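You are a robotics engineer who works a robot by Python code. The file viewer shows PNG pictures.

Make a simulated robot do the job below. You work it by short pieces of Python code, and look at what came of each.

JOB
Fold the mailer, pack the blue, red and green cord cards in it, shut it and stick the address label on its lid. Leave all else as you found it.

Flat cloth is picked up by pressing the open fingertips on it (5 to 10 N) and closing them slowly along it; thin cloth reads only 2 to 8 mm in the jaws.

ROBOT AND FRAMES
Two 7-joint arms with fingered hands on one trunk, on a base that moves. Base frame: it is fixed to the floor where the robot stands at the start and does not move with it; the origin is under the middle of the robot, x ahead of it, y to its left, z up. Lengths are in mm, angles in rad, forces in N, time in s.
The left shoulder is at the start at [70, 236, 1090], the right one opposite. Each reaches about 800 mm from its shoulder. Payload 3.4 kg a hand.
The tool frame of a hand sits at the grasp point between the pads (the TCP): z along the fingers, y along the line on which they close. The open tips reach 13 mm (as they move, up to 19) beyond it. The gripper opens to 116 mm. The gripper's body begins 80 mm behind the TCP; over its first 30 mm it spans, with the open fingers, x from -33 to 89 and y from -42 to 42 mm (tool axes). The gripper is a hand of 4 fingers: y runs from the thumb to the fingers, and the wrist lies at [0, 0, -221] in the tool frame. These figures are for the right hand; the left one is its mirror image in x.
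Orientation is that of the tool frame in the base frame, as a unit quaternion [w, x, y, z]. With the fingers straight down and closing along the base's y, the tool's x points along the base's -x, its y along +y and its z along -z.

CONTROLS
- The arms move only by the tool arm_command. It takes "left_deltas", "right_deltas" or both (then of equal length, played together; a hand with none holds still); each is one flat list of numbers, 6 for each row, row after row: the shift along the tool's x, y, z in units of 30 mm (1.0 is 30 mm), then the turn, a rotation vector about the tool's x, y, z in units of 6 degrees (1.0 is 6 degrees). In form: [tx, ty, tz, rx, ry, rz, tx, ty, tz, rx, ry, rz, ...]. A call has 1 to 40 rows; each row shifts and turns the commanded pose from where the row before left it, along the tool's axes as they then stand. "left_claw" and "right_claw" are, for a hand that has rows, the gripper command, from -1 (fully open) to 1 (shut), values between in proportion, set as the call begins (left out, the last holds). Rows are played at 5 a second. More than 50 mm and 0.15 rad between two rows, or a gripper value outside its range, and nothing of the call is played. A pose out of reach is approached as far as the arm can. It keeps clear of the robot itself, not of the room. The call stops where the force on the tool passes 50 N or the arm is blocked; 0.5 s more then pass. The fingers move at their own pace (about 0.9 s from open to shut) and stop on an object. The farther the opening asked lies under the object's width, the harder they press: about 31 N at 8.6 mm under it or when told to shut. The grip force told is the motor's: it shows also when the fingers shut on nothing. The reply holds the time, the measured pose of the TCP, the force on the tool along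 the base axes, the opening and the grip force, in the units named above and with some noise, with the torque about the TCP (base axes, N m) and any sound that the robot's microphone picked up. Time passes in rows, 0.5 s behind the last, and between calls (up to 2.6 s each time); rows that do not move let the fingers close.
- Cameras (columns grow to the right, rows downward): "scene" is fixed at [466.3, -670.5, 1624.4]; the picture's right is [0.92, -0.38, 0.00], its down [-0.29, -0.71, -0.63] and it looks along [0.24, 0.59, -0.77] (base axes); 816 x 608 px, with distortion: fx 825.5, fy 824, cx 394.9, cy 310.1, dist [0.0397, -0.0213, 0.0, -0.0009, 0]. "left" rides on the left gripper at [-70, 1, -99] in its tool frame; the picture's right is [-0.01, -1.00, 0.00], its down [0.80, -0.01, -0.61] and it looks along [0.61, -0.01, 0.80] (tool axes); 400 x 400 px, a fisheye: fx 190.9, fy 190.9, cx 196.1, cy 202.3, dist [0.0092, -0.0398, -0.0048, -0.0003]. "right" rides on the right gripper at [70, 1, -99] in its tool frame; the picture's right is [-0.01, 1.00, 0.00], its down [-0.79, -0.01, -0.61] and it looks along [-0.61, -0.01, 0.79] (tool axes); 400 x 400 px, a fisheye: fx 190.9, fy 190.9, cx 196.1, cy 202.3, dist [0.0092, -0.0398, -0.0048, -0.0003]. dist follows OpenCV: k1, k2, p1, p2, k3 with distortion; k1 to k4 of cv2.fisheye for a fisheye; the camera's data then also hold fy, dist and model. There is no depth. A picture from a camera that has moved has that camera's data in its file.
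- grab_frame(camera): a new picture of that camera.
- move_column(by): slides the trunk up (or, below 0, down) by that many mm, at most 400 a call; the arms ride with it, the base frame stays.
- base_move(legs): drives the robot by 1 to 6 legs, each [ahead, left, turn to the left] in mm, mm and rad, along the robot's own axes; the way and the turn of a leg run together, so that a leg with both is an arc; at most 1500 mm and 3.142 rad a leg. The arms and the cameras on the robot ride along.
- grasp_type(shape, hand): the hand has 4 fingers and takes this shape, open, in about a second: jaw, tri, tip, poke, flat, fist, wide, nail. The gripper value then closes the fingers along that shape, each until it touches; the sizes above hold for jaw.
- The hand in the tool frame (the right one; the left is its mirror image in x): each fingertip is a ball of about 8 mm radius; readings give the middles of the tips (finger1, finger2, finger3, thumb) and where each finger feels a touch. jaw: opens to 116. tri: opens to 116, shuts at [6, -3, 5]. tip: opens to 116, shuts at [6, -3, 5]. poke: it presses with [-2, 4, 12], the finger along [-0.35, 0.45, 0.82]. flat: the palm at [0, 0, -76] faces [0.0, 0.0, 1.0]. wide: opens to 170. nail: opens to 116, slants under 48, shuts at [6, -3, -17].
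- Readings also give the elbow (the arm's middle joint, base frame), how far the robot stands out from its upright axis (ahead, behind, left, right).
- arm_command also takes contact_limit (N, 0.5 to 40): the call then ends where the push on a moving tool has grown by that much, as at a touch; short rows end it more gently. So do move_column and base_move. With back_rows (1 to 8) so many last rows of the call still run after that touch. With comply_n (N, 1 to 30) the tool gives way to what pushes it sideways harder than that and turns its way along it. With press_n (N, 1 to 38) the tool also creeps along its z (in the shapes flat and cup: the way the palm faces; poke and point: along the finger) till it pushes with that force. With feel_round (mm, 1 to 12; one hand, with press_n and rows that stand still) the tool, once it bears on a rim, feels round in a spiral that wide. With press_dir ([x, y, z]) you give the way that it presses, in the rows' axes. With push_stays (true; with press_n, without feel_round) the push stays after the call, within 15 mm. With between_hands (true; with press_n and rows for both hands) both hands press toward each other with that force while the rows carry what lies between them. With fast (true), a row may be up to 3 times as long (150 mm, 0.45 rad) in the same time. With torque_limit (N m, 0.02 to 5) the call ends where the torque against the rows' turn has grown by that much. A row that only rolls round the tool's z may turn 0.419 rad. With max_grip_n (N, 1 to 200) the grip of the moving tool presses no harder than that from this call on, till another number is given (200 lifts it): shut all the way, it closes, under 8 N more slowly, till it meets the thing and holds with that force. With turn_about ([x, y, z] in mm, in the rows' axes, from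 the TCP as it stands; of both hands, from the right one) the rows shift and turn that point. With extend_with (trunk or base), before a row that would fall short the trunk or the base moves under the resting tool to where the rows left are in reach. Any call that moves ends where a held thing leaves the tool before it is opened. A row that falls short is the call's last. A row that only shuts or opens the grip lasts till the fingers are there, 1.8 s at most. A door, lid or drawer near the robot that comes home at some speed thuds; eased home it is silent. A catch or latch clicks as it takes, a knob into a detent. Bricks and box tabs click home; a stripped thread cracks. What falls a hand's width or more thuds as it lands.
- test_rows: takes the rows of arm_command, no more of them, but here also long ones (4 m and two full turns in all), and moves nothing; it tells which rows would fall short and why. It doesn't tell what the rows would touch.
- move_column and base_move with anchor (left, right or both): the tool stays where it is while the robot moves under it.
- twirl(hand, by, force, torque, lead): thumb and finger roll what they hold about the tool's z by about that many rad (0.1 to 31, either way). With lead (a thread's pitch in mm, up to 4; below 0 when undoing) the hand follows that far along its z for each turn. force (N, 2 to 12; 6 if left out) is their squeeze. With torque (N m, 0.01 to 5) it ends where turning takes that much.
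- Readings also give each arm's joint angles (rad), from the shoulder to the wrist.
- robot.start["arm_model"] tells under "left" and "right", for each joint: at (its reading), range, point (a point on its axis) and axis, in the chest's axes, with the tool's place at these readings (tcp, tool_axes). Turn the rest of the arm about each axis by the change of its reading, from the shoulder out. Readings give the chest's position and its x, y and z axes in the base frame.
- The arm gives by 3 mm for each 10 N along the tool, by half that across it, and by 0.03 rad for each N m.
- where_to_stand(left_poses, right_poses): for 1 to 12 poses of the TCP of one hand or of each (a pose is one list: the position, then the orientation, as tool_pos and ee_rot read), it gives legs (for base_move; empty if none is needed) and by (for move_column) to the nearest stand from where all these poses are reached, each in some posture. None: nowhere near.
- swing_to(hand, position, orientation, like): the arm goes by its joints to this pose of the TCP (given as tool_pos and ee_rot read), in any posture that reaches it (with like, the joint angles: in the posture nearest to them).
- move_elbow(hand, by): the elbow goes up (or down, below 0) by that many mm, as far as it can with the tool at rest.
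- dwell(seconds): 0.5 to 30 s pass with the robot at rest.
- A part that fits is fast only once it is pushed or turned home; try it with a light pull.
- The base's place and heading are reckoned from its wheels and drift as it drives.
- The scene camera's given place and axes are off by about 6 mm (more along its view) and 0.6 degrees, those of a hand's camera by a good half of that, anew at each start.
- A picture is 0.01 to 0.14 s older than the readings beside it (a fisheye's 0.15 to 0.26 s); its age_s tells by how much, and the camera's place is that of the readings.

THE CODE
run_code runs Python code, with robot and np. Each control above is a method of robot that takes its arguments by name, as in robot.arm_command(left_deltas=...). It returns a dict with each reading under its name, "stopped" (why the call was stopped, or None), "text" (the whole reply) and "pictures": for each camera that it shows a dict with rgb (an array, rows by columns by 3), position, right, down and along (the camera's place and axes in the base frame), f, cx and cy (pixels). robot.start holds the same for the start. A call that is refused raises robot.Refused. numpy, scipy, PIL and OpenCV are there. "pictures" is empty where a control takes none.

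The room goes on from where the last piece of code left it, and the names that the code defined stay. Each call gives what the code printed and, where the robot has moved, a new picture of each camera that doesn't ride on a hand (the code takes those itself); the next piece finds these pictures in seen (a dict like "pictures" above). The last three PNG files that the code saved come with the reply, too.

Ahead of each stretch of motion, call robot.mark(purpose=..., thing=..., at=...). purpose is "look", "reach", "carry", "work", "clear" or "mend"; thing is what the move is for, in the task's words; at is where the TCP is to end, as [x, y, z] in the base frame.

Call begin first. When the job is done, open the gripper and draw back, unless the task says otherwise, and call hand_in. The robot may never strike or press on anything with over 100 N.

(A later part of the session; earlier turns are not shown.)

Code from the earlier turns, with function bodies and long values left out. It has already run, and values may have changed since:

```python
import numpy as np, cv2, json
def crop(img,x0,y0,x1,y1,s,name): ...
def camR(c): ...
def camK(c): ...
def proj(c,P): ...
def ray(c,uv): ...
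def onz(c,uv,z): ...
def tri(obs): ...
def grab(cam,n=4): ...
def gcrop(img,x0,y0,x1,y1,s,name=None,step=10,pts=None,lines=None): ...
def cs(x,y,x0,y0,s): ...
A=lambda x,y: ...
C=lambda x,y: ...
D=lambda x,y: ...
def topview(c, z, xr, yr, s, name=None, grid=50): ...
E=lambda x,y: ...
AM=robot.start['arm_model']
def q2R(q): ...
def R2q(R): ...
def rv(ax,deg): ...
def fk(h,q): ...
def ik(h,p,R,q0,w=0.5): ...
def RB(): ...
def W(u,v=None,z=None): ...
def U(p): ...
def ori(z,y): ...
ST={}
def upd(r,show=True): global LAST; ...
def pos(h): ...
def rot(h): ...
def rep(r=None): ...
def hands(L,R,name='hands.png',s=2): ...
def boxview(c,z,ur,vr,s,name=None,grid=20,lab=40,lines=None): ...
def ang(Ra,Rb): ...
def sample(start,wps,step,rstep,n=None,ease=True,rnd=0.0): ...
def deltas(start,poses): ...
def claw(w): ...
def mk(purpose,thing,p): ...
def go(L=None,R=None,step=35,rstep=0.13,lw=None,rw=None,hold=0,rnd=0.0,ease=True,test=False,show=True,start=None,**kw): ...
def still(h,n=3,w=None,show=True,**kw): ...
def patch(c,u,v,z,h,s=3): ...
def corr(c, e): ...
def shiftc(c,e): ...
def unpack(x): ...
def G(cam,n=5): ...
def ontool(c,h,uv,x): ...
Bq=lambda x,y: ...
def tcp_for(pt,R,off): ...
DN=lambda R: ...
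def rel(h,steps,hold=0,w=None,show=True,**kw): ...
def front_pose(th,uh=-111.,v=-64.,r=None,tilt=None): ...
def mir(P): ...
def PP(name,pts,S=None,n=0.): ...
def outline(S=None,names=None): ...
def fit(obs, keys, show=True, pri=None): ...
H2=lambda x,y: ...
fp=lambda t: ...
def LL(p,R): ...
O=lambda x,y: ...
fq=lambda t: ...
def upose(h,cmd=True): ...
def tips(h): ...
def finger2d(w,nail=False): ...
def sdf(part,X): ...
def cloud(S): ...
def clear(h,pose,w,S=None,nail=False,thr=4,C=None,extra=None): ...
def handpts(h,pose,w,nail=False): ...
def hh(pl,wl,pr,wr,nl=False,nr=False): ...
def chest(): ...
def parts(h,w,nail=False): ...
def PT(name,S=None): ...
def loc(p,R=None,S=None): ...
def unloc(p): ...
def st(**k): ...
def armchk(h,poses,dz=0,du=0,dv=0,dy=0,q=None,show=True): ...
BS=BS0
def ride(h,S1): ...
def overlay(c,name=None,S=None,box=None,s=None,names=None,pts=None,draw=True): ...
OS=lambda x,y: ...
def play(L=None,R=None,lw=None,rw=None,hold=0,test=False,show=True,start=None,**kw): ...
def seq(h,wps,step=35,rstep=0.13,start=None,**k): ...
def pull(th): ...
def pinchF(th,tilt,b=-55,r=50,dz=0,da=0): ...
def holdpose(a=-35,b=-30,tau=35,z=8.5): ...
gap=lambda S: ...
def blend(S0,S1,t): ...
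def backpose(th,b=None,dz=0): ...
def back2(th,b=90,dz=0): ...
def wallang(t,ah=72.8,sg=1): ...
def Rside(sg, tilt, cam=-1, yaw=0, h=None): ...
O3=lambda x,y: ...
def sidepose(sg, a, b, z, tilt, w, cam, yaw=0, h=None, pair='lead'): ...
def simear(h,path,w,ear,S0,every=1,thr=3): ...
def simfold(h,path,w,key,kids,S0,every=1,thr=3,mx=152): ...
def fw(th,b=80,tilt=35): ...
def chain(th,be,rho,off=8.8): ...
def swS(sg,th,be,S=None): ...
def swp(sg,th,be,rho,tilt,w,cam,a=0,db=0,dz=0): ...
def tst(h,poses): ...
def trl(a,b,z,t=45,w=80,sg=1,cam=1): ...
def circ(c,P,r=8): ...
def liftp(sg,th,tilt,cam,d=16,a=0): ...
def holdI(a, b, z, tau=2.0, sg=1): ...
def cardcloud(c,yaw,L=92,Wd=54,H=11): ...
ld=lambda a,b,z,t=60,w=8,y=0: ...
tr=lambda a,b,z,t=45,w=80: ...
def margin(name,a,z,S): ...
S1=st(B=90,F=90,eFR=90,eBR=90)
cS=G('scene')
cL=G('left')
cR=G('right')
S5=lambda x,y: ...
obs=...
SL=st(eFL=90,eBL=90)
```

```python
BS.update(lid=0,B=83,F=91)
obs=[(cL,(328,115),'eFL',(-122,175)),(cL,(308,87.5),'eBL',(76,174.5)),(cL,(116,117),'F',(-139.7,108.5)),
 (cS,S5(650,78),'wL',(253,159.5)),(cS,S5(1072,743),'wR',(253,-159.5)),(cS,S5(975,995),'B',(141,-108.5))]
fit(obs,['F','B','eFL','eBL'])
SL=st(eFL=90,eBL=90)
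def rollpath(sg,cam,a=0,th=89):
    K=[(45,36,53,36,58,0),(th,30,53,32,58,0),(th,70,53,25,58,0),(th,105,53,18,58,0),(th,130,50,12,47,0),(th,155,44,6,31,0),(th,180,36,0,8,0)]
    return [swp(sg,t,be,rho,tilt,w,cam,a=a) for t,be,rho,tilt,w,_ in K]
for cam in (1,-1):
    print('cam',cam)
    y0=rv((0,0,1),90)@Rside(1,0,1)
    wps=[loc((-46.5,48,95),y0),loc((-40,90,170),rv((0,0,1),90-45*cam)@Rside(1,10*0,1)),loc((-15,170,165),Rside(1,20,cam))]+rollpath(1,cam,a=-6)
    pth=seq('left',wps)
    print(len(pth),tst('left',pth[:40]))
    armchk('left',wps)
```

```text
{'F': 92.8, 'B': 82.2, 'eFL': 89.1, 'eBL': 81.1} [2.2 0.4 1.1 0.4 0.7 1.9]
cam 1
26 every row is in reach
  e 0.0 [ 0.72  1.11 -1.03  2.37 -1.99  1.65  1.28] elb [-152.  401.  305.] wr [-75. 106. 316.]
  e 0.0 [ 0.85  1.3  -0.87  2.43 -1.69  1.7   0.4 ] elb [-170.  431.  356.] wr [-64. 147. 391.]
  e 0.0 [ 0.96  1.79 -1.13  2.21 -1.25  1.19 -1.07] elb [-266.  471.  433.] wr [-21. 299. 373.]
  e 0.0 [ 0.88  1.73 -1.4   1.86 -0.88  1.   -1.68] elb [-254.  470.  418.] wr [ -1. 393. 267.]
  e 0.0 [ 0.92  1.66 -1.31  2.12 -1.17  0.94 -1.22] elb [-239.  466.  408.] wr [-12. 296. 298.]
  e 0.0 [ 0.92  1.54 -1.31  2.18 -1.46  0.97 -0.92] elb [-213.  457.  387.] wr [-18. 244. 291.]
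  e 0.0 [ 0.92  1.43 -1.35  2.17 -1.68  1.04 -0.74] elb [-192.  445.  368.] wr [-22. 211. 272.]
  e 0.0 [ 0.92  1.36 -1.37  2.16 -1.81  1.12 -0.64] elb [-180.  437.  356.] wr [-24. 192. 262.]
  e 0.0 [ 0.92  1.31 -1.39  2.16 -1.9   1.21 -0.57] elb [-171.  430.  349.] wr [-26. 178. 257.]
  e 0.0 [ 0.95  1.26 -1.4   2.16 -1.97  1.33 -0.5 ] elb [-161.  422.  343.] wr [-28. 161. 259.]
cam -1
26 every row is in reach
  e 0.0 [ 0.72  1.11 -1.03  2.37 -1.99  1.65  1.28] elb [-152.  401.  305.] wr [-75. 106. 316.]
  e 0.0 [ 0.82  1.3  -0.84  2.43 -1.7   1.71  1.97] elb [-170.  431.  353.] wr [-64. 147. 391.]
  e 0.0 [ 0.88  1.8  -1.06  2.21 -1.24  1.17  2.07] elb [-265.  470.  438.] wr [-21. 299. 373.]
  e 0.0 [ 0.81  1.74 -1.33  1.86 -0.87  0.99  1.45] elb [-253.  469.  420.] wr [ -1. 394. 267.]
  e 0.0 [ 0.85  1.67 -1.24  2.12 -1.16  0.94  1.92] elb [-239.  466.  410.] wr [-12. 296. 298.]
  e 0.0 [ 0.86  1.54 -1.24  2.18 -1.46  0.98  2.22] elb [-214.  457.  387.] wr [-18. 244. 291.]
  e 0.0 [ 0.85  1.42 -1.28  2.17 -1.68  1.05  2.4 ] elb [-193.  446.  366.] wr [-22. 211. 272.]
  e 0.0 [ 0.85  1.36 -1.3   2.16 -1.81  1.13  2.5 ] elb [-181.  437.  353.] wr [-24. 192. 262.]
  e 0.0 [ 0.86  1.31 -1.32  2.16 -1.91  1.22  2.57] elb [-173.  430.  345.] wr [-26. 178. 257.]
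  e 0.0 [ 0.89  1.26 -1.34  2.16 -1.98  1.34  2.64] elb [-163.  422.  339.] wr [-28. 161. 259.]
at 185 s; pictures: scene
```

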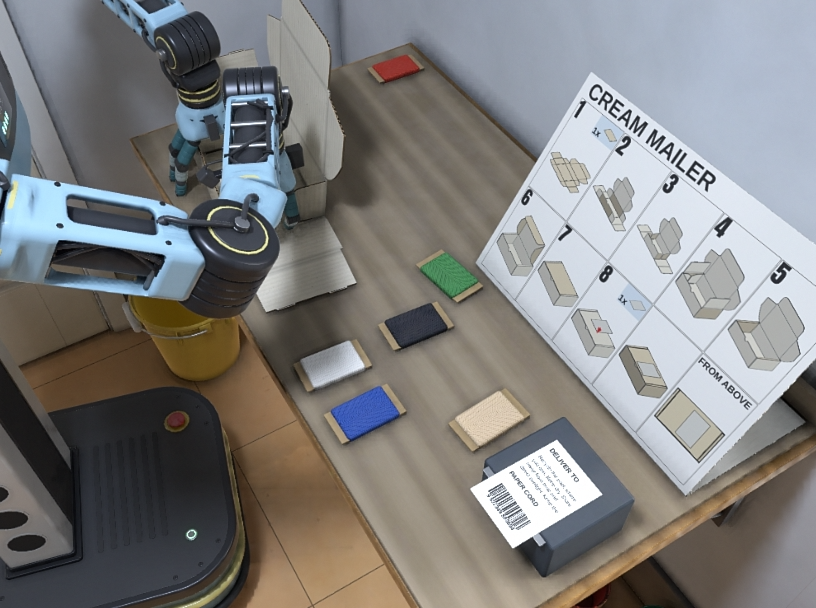

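```python
BS.update(F=91.3)
y0=rv((0,0,1),90)@Rside(1,0,1)
def yawed(d,t): return rv((1,0,0),-t)@rv((0,0,1),d)@Rside(1,0,1)
print(np.abs(yawed(180,20)-Rside(1,20,-1)).max())
wps=[loc((-48,48,45),y0),loc((-46,55,105),yawed(97,0)),loc((-34,105,165),yawed(135,5)),loc((-15,185,170),yawed(168,16)),loc((-5,222,150),yawed(180,24))]
pth=seq('left',wps,step=32,rstep=0.14,rnd=0.6)
print(len(pth),tst('left',pth))
C0=cloud(BS)
for P in pth: print(unloc(P[0]).round(),clear('left',P,116,C=C0,thr=10)[:4],hh(P,116,upose('right',False),0))
armchk('left',wps)
P=swp(1,52,36,53,30,58,-1,db=6); print(unloc(P[0]),clear('left',P,58,C=C0,thr=10)[:4])
```

```text
1.224646799147353e-16
16 every row is in reach
[-47.  47.  17.] [(3.9, 'base', 'thd'), (4.2, 'base', 'f3d'), (5.1, 'table', 'f1d'), (5.1, 'table', 'f2d')] (61.4, 'wrist')
[-48.  49.  47.] [] (64.4, 'wrist')
[-47.  52.  77.] [] (72.0, 'wrist')
[-46.  57. 103.] [] (71.1, 'wrist')
[-43.  66. 118.] [] (80.5, 'wrist')
[-41.  75. 130.] [] (89.6, 'wrist')
[-39.  85. 141.] [] (100.2, 'wrist')
[-36.  95. 153.] [(8.9, 'iL', 'thd')] (109.2, 'body')
[-34. 106. 163.] [] (113.2, 'body')
[-30. 122. 166.] [] (124.1, 'body')
[-26. 140. 167.] [] (138.5, 'body')
[-22. 157. 168.] [] (152.8, 'wrist')
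[-17. 175. 169.] [] (167.2, 'wrist')
[-13. 193. 165.] [] (185.9, 'wrist')
[ -8. 212. 155.] [] (208.9, 'wrist')
[ -5. 222. 150.] [] (220.9, 'wrist')
  e 0.0 [ 0.64  1.08 -1.11  2.3  -2.13  1.54  1.26] elb [-160.  399.  290.] wr [-77. 107. 266.]
  e 0.0 [ 0.72  1.14 -1.    2.39 -1.95  1.65  1.39] elb [-155.  407.  312.] wr [-74. 113. 326.]
  e 0.0 [ 0.8   1.46 -0.85  2.41 -1.62  1.52  1.84] elb [-197.  450.  380.] wr [-54. 181. 386.]
  e 0.0 [ 0.85  1.81 -1.01  2.22 -1.28  1.22  1.88] elb [-267.  470.  442.] wr [-21. 299. 383.]
  e 0.0 [ 0.84  1.84 -1.13  2.03 -1.09  1.14  1.77] elb [-273.  470.  445.] wr [ -3. 364. 352.]
[ -0.         206.08319453  98.57746394] [(5.9, 'iL', 'f1d'), (5.9, 'iL', 'f2d'), (7.7, 'iL', 'f1m'), (7.7, 'iL', 'f2m')]
at 185 s; pictures: scene
```

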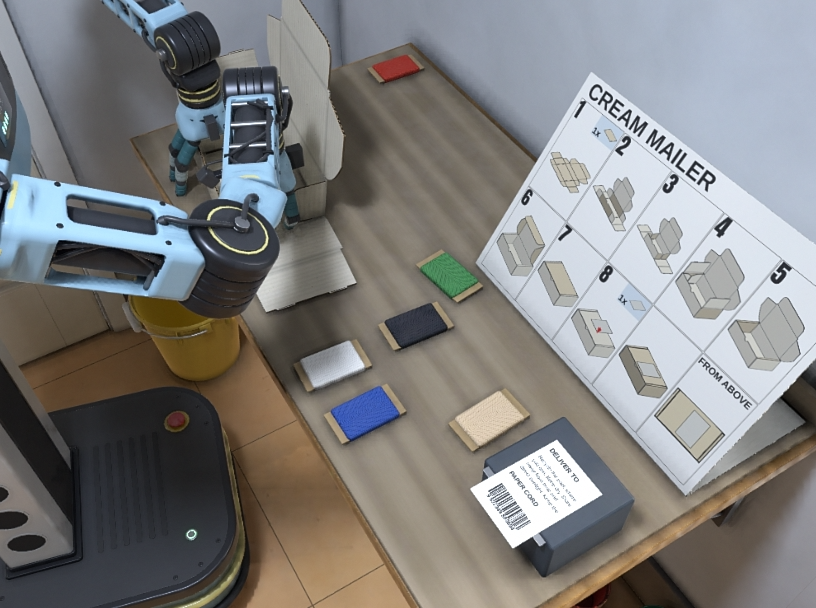

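```python
wps=[loc((-48,48,45),y0),loc((-46,55,108),yawed(97,0)),loc((-34,103,168),yawed(135,5)),loc((-15,185,170),yawed(168,16)),loc((-4,222,150),yawed(180,25))]
pth=seq('left',wps,step=32,rstep=0.14,rnd=0.6)
mk('reach','left side panel of the mailer',wps[-1][0])
r=play(L=pth)
cS=G('scene'); cL=G('left'); cR=G('right')
overlay(cS,'s.png'); overlay(cL,'l.png',box=(0,0,400,400),s=3); overlay(cR,'r.png',box=(0,0,400,400),s=3)
```

```text
t 188.9 stopped: None
  left U [ -7.3 277.9 145.8] z [-0.09 -0.42 -0.9 ] y [-0.09 -0.9   0.42] F [ 0.7 -0.4  0.1] w 114.6 g 0.0 elb [-256.  465.  449.]
  right U [-52.7 -55.8  19. ] z [-0.01  0.   -1.  ] y [0.11 0.99 0.  ] F [-0.7 -5.1 25.9] w 0.3 g 14.0 elb [-200. -323.  265.]
  | right_still pressing with: 28
  | right_touch: [[18.4, 2.3, 2.8], [-18.9, 0.6, 3.8], [-18.2, -2.1, 3.4], [18.4, -1.2, 2.7]]
  | left joints allow a turn about the tool's z of: [4.712, -1.222]
at 189 s; pictures: scene, s.png, l.png, r.png
```

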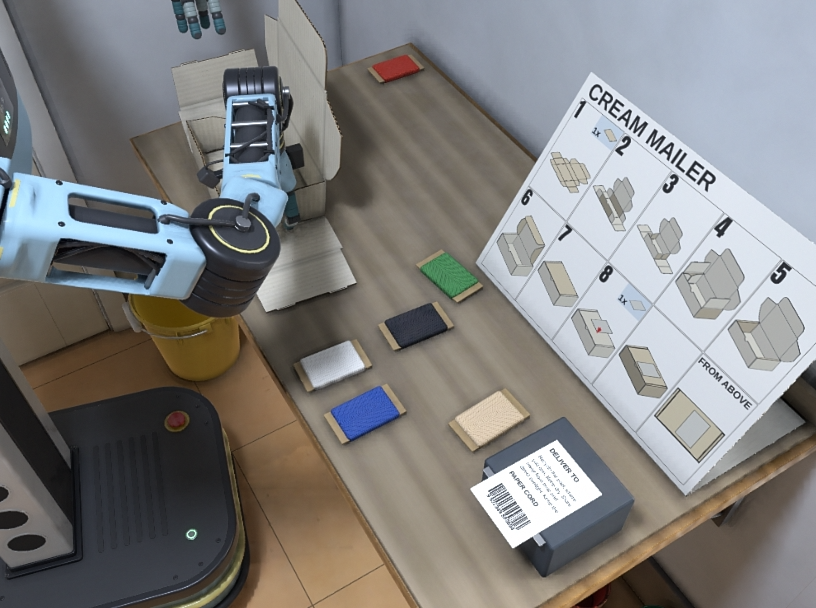

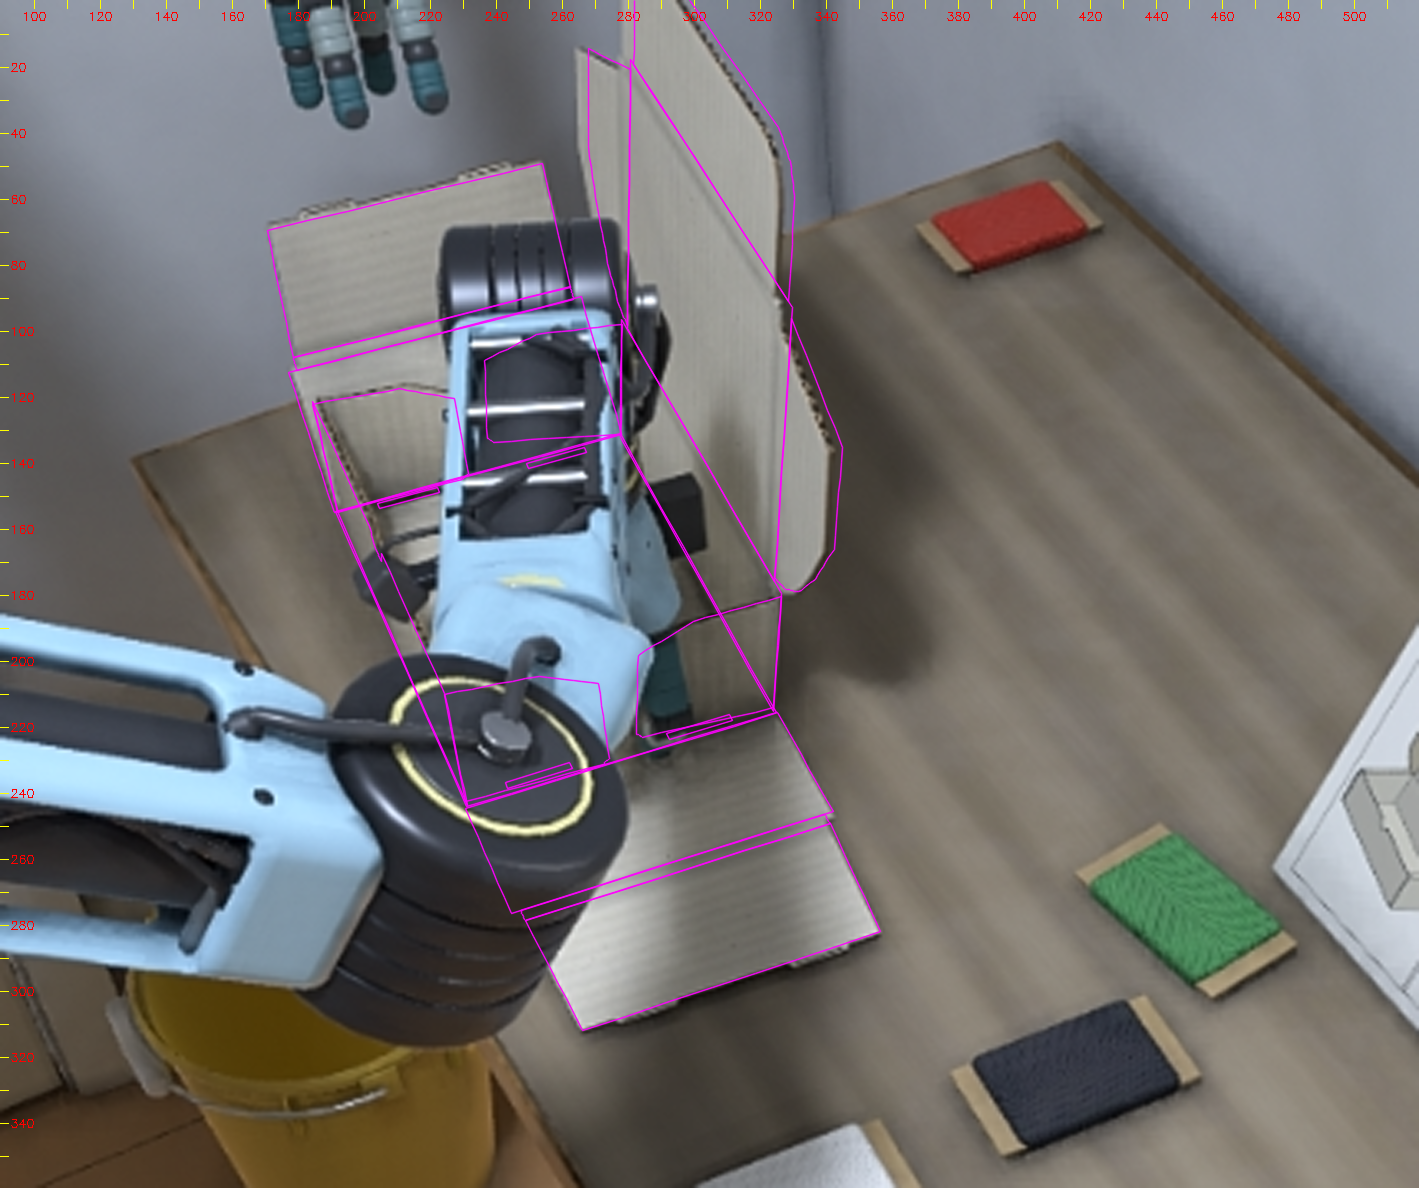

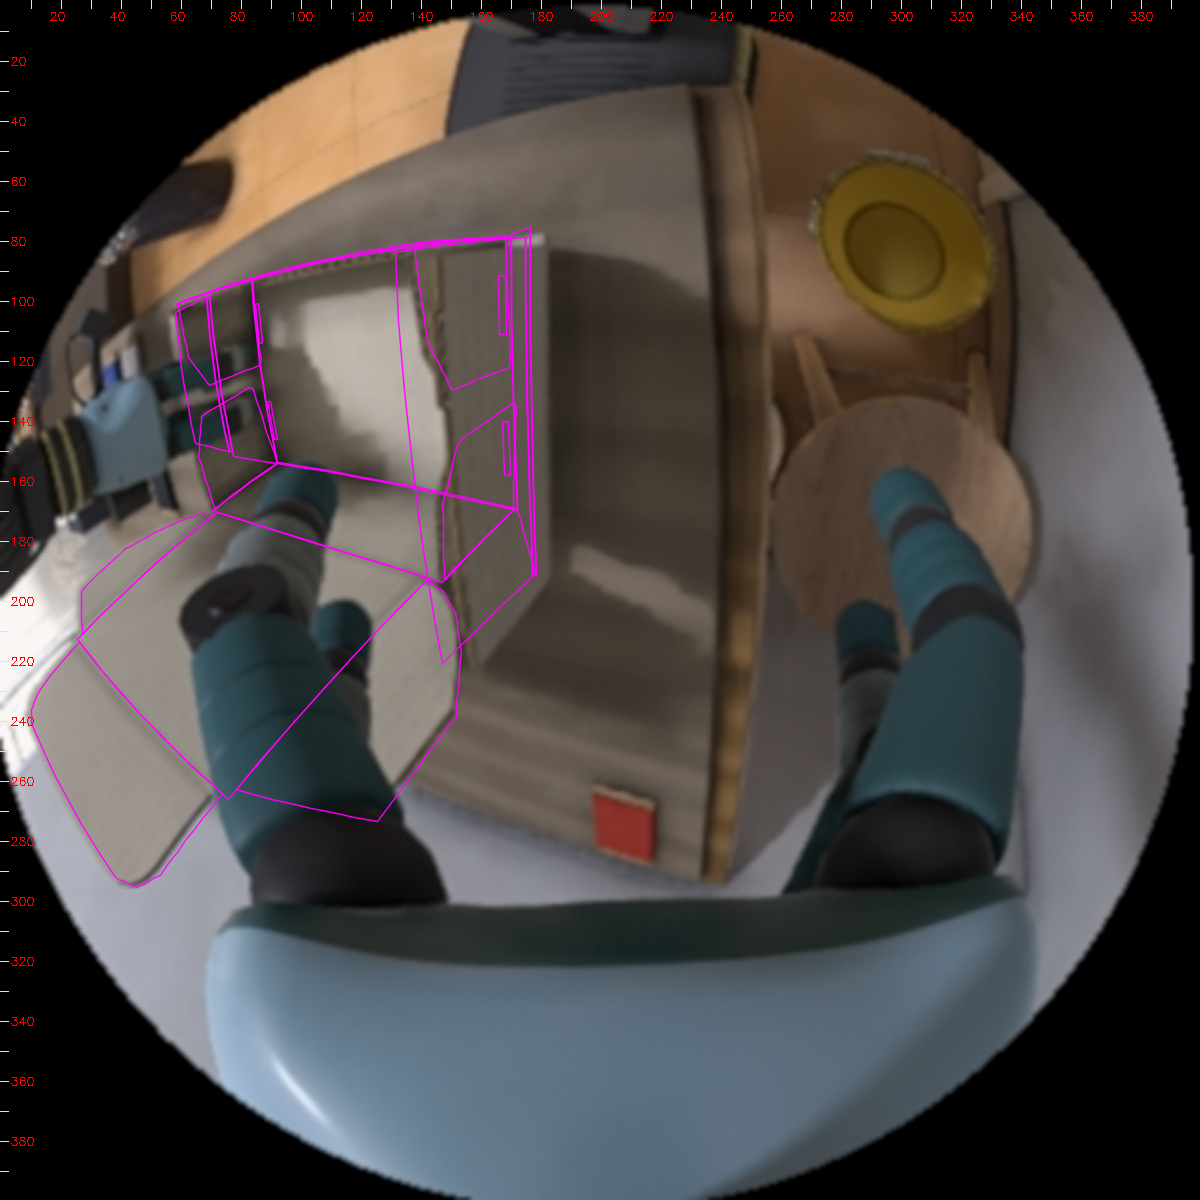

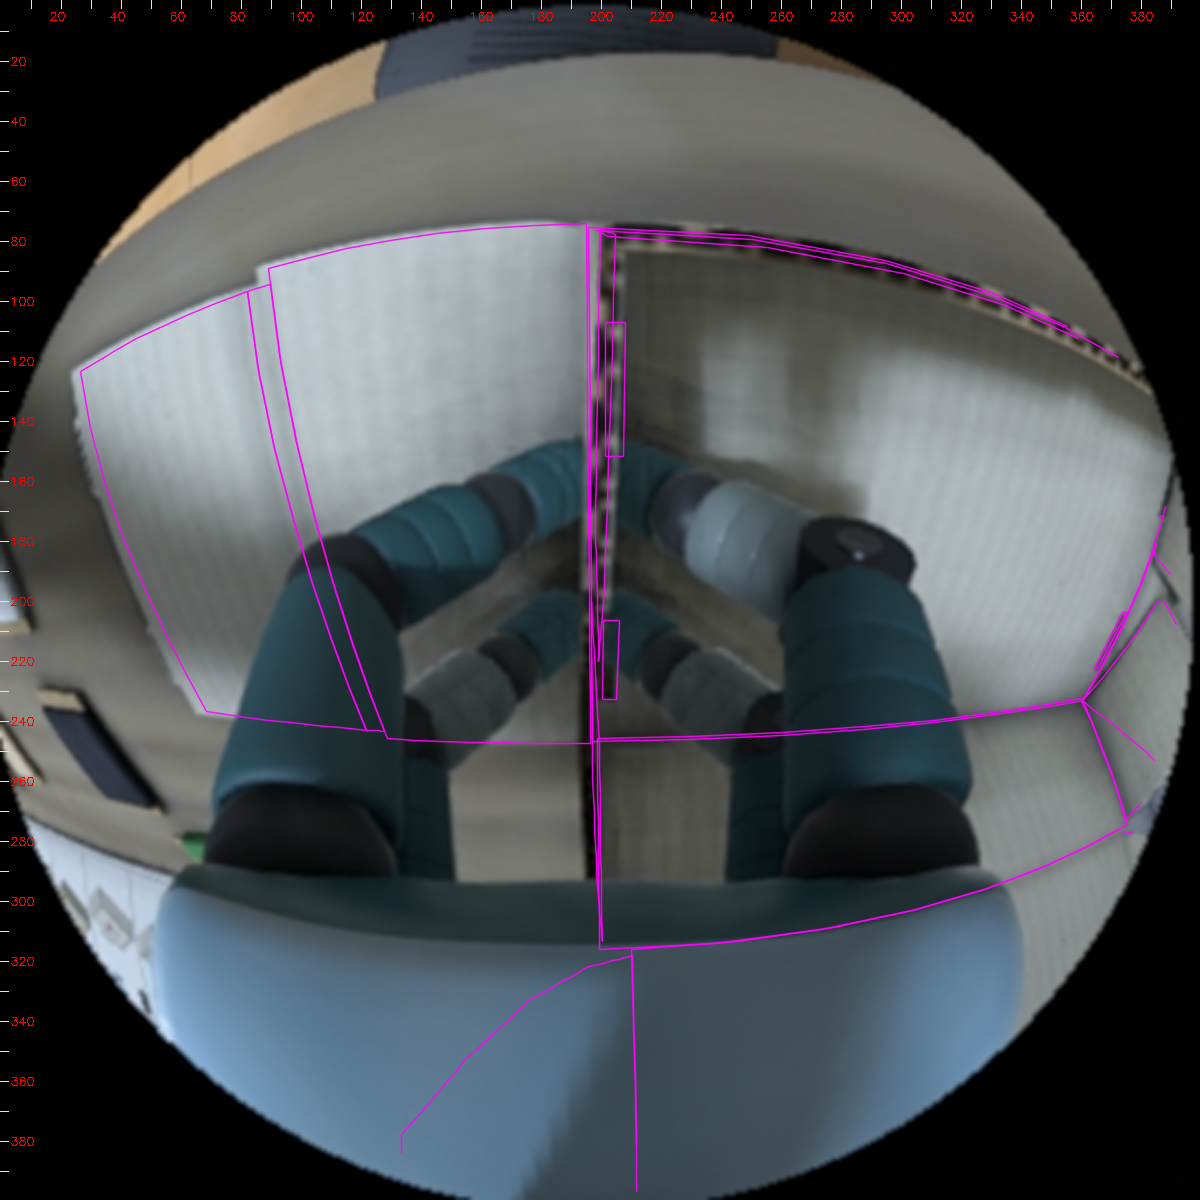

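```python
A0=-2
wps=[swp(1,52,36,53,29,58,-1,a=A0,db=16,dz=6),swp(1,58,36,53,30,58,-1,a=A0),swp(1,75,38,53,30,58,-1,a=A0),swp(1,89,45,53,29,58,-1,a=A0),swp(1,89,65,53,26,58,-1,a=A0),swp(1,89,85,53,22,58,-1,a=A0)]
pth=seq('left',wps,step=18,rstep=0.1,rnd=0.5)
print(len(pth),tst('left',pth))
for P in pth[:6]: print(unloc(P[0]).round(),clear('left',P,58,thr=10)[:4],clear('left',P,116,thr=5)[:2])
mk('work','left side wall rolled over the ears',wps[-1][0])
r=play(L=pth,lw=58)
BS.update(oL=89,sL=42.5,iL=42.5,eFL=90,eBL=89,B=83.5)
print(unloc(tips('left')).round(1))
cS=G('scene'); cL=G('left'); cR=G('right')
overlay(cS,'s.png'); overlay(cL,'l.png',box=(0,0,400,400),s=3); overlay(cL,'l2.png',box=(0,0,400,400),s=3,draw=False)
```

```text
12 every row is in reach
[  0. 224. 138.] [] []
[ -1. 220. 122.] [] []
[ -2. 215. 108.] [] [(-0.8, 'iL', 'f2d'), (-0.7, 'iL', 'f1d')]
[ -2. 201. 104.] [(0.2, 'iL', 'f1d'), (0.4, 'iL', 'f2d'), (4.9, 'iL', 'f1m'), (4.9, 'iL', 'f2m')] []
[ -2. 184. 105.] [(-3.1, 'iL', 'f2d'), (-3.0, 'iL', 'f1d'), (0.3, 'iL', 'f1m'), (0.3, 'iL', 'f2m')] []
[ -2. 168. 107.] [] []
t 191.9 stopped: None
  left U [-24.2 140.8  80.7] z [-0.05 -0.37 -0.93] y [-0.11 -0.92  0.37] F [0.6 0.5 2.7] w 59.5 g 8.6 elb [-204.  451.  369.]
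  right U [-51.5 -55.5  17.9] z [-0.01  0.   -1.  ] y [0.11 0.99 0.  ] F [-0.9 -4.  26.1] w 0.3 g 14.3 elb [-200. -323.  265.]
  | left_touch: [[-20.4, 40.6, 13.1], [19.2, 40.5, 12.2], [19.0, -31.6, 7.4], [-18.7, -31.0, 6.3]]
  | right_still pressing with: 28
  | right_touch: [[18.6, 1.5, 3.4], [-18.7, 1.1, 4.6], [-17.4, -3.1, 4.2], [18.2, -0.6, 3.0]]
  | left joints allow a turn about the tool's z of: [5.236, -0.698]
[[-19.3  49.8  91.2]
 [ 18.9  50.3  90.2]
 [ 18.9 120.5  61.8]
 [-19.4 120.7  63.3]]
at 192 s; pictures: scene, s.png, l.png, l2.png
```

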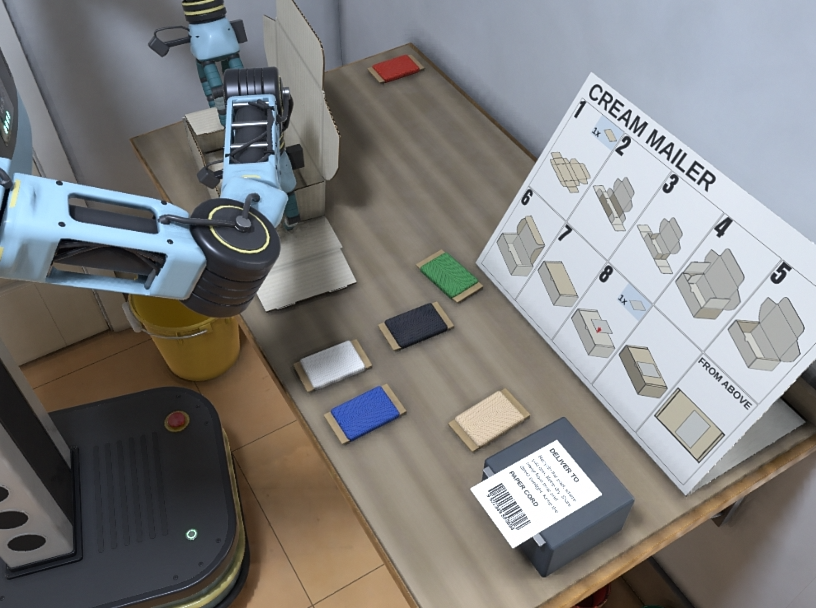

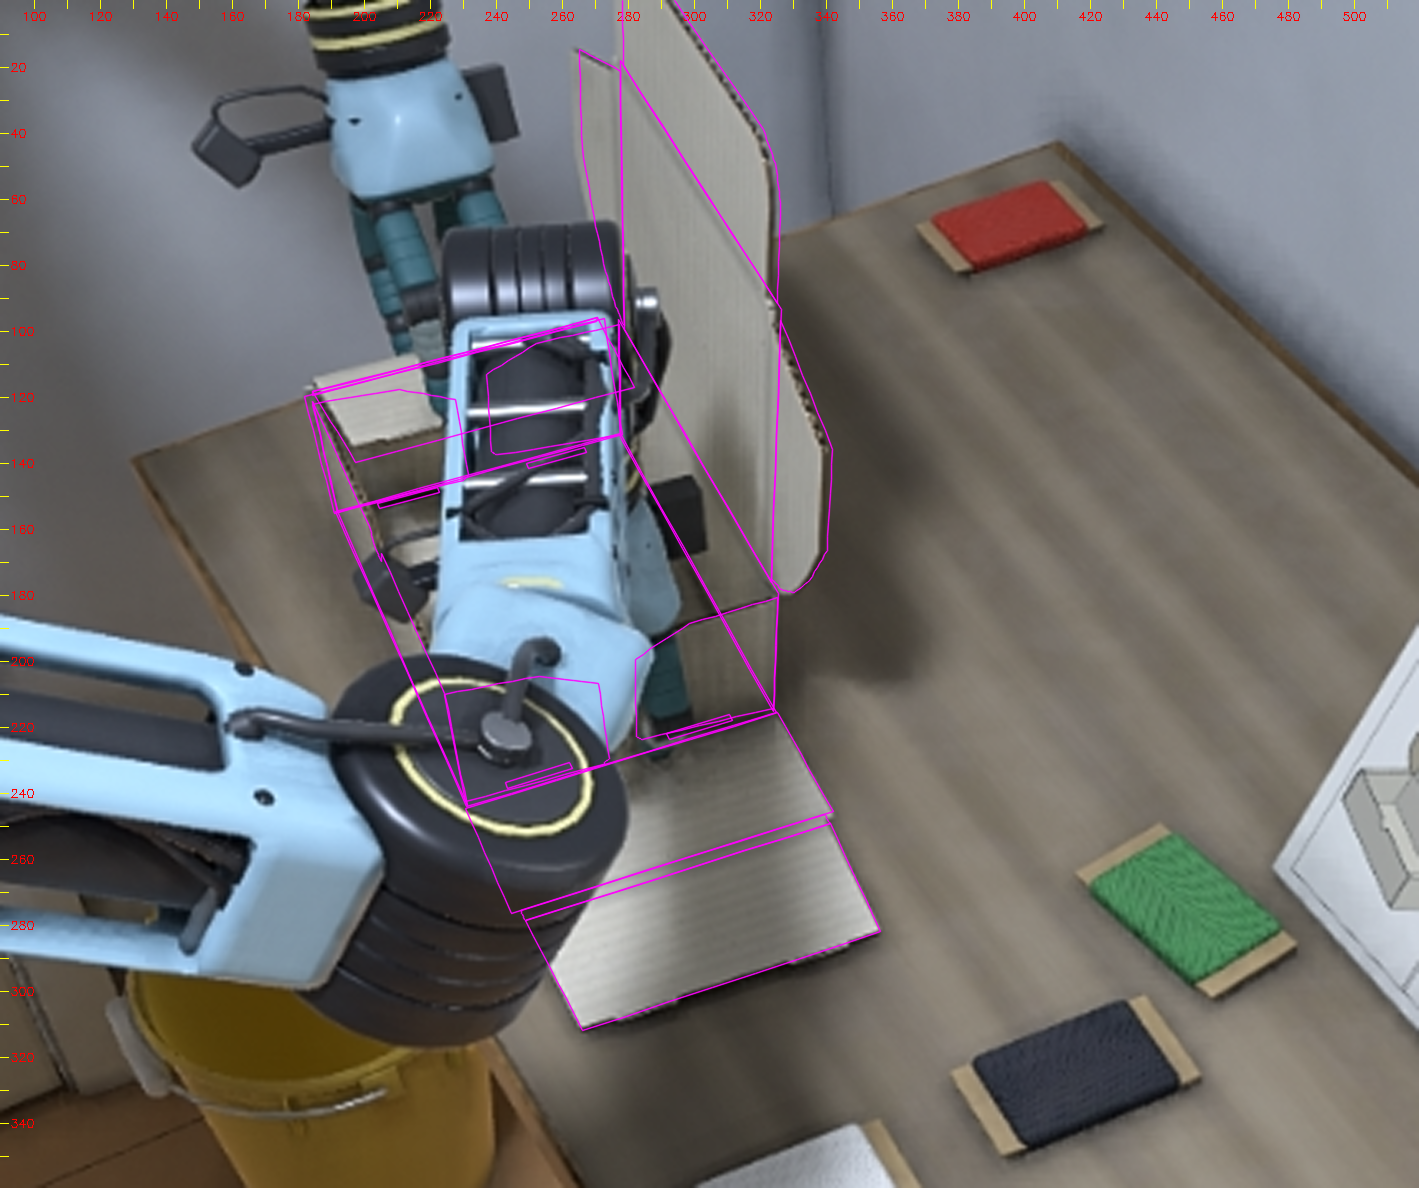

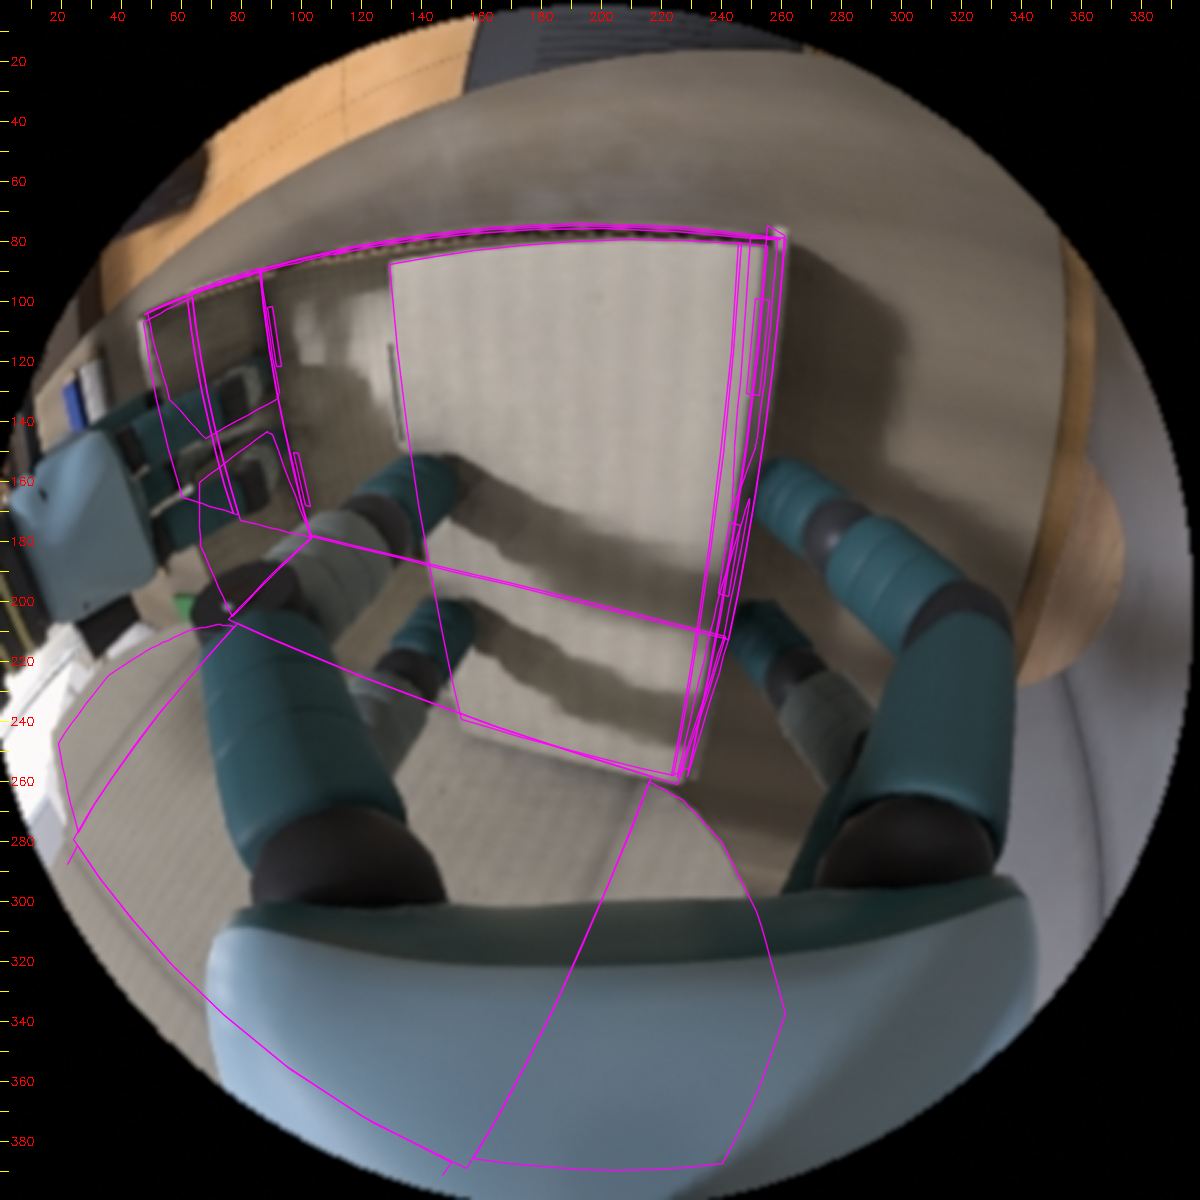

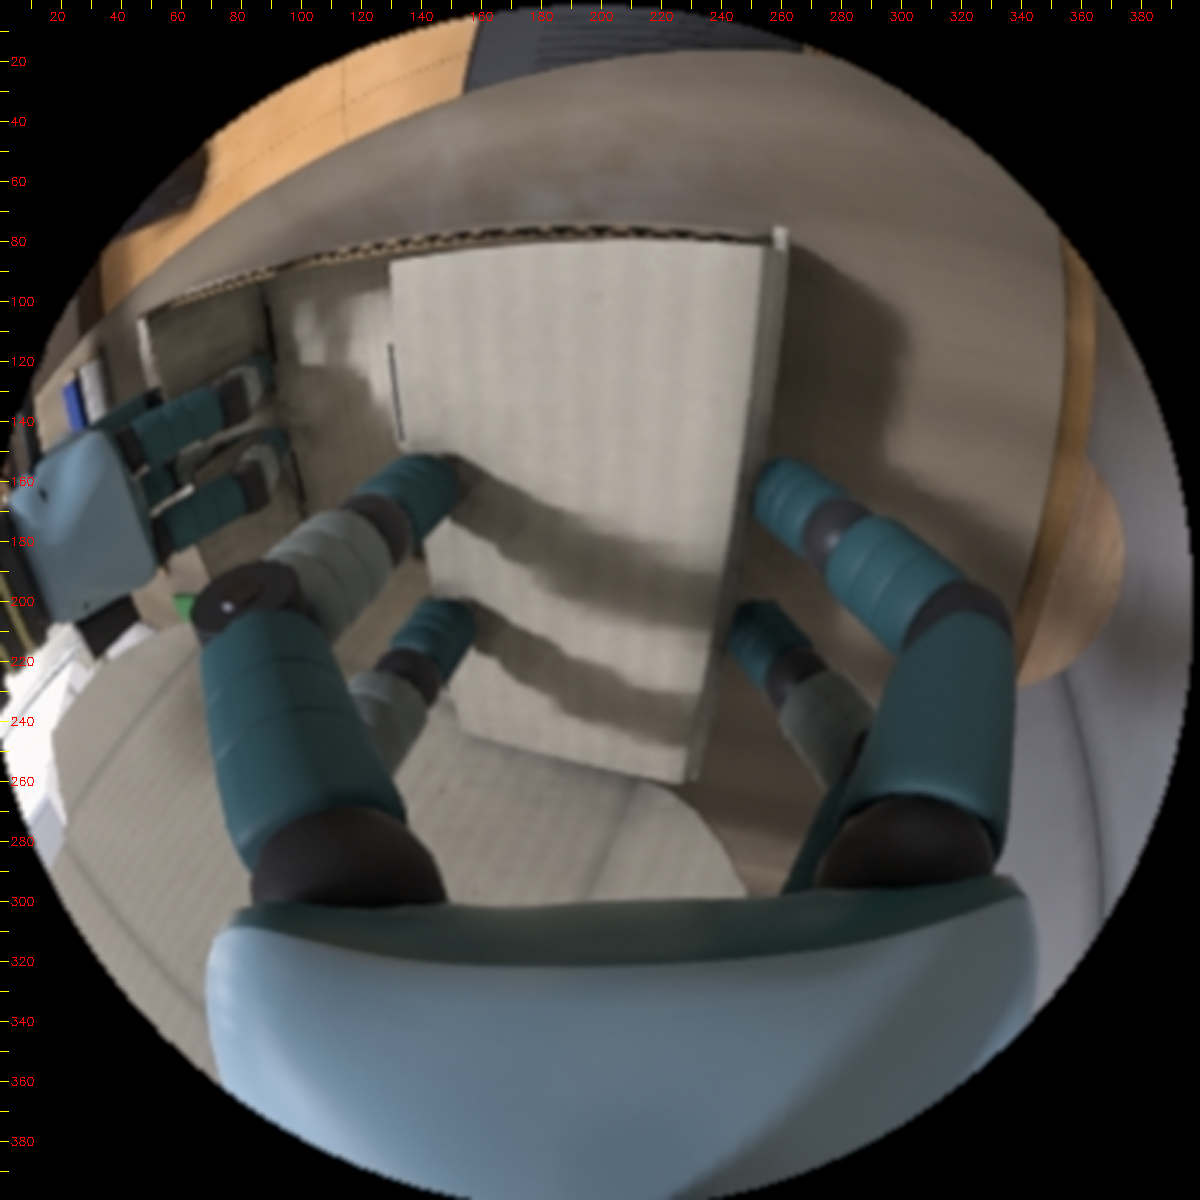

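```python
def tw(sg,zt,t,w,bt=121,a=-1,cam=-1): return sidepose(sg,a,sg*bt,zt,t,w,cam,pair='trail')
wps=[tw(1,52,17,58,121.3),tw(1,40,11,58,121.3)]
pth=seq('left',wps,step=6,rstep=0.06,ease=False)
print(len(pth),tst('left',pth))
r=play(L=pth,contact_limit=12)
print(unloc(tips('left')).round(1))
BS.update(oL=89,sL=55,iL=62)
cS=G('scene'); cL=G('left'); cR=G('right')
overlay(cS,'s.png',box=(150,0,360,240),s=5); overlay(cL,'l.png',box=(0,0,400,400),s=3,names=['base','F','B','oL','sL','iL']); overlay(cL,'l2.png',box=(0,0,400,400),s=3,draw=False)
```

```text
5 every row is in reach
t 194.0 stopped: None
  left U [-25.1 141.1  52.1] z [-0.02 -0.19 -0.98] y [-0.11 -0.98  0.19] F [-0.1  0.1  3.2] w 51.9 g 0.2 elb [-180.  433.  338.]
  right U [-51.9 -54.3  17.3] z [-0.01  0.   -1.  ] y [0.11 0.99 0.  ] F [-0.9 -0.7 25.9] w 0.4 g 13.8 elb [-199. -322.  263.]
  | left_touch: [[-19.0, 31.1, 10.2], [18.6, 30.0, 10.0], -, -]
  | right_still pressing with: 28
  | right_touch: [[19.5, 2.4, 2.9], [-19.6, 0.9, 3.3], [-19.4, -2.0, 4.2], [19.1, -1.3, 2.8]]
  | left joints allow a turn about the tool's z of: [5.411, -0.524]
[[-19.9  51.4  54. ]
 [ 18.2  53.3  54.5]
 [ 17.6 119.8  40.2]
 [-19.9 119.5  41.4]]
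at 194 s; pictures: scene, s.png, l.png, l2.png
```

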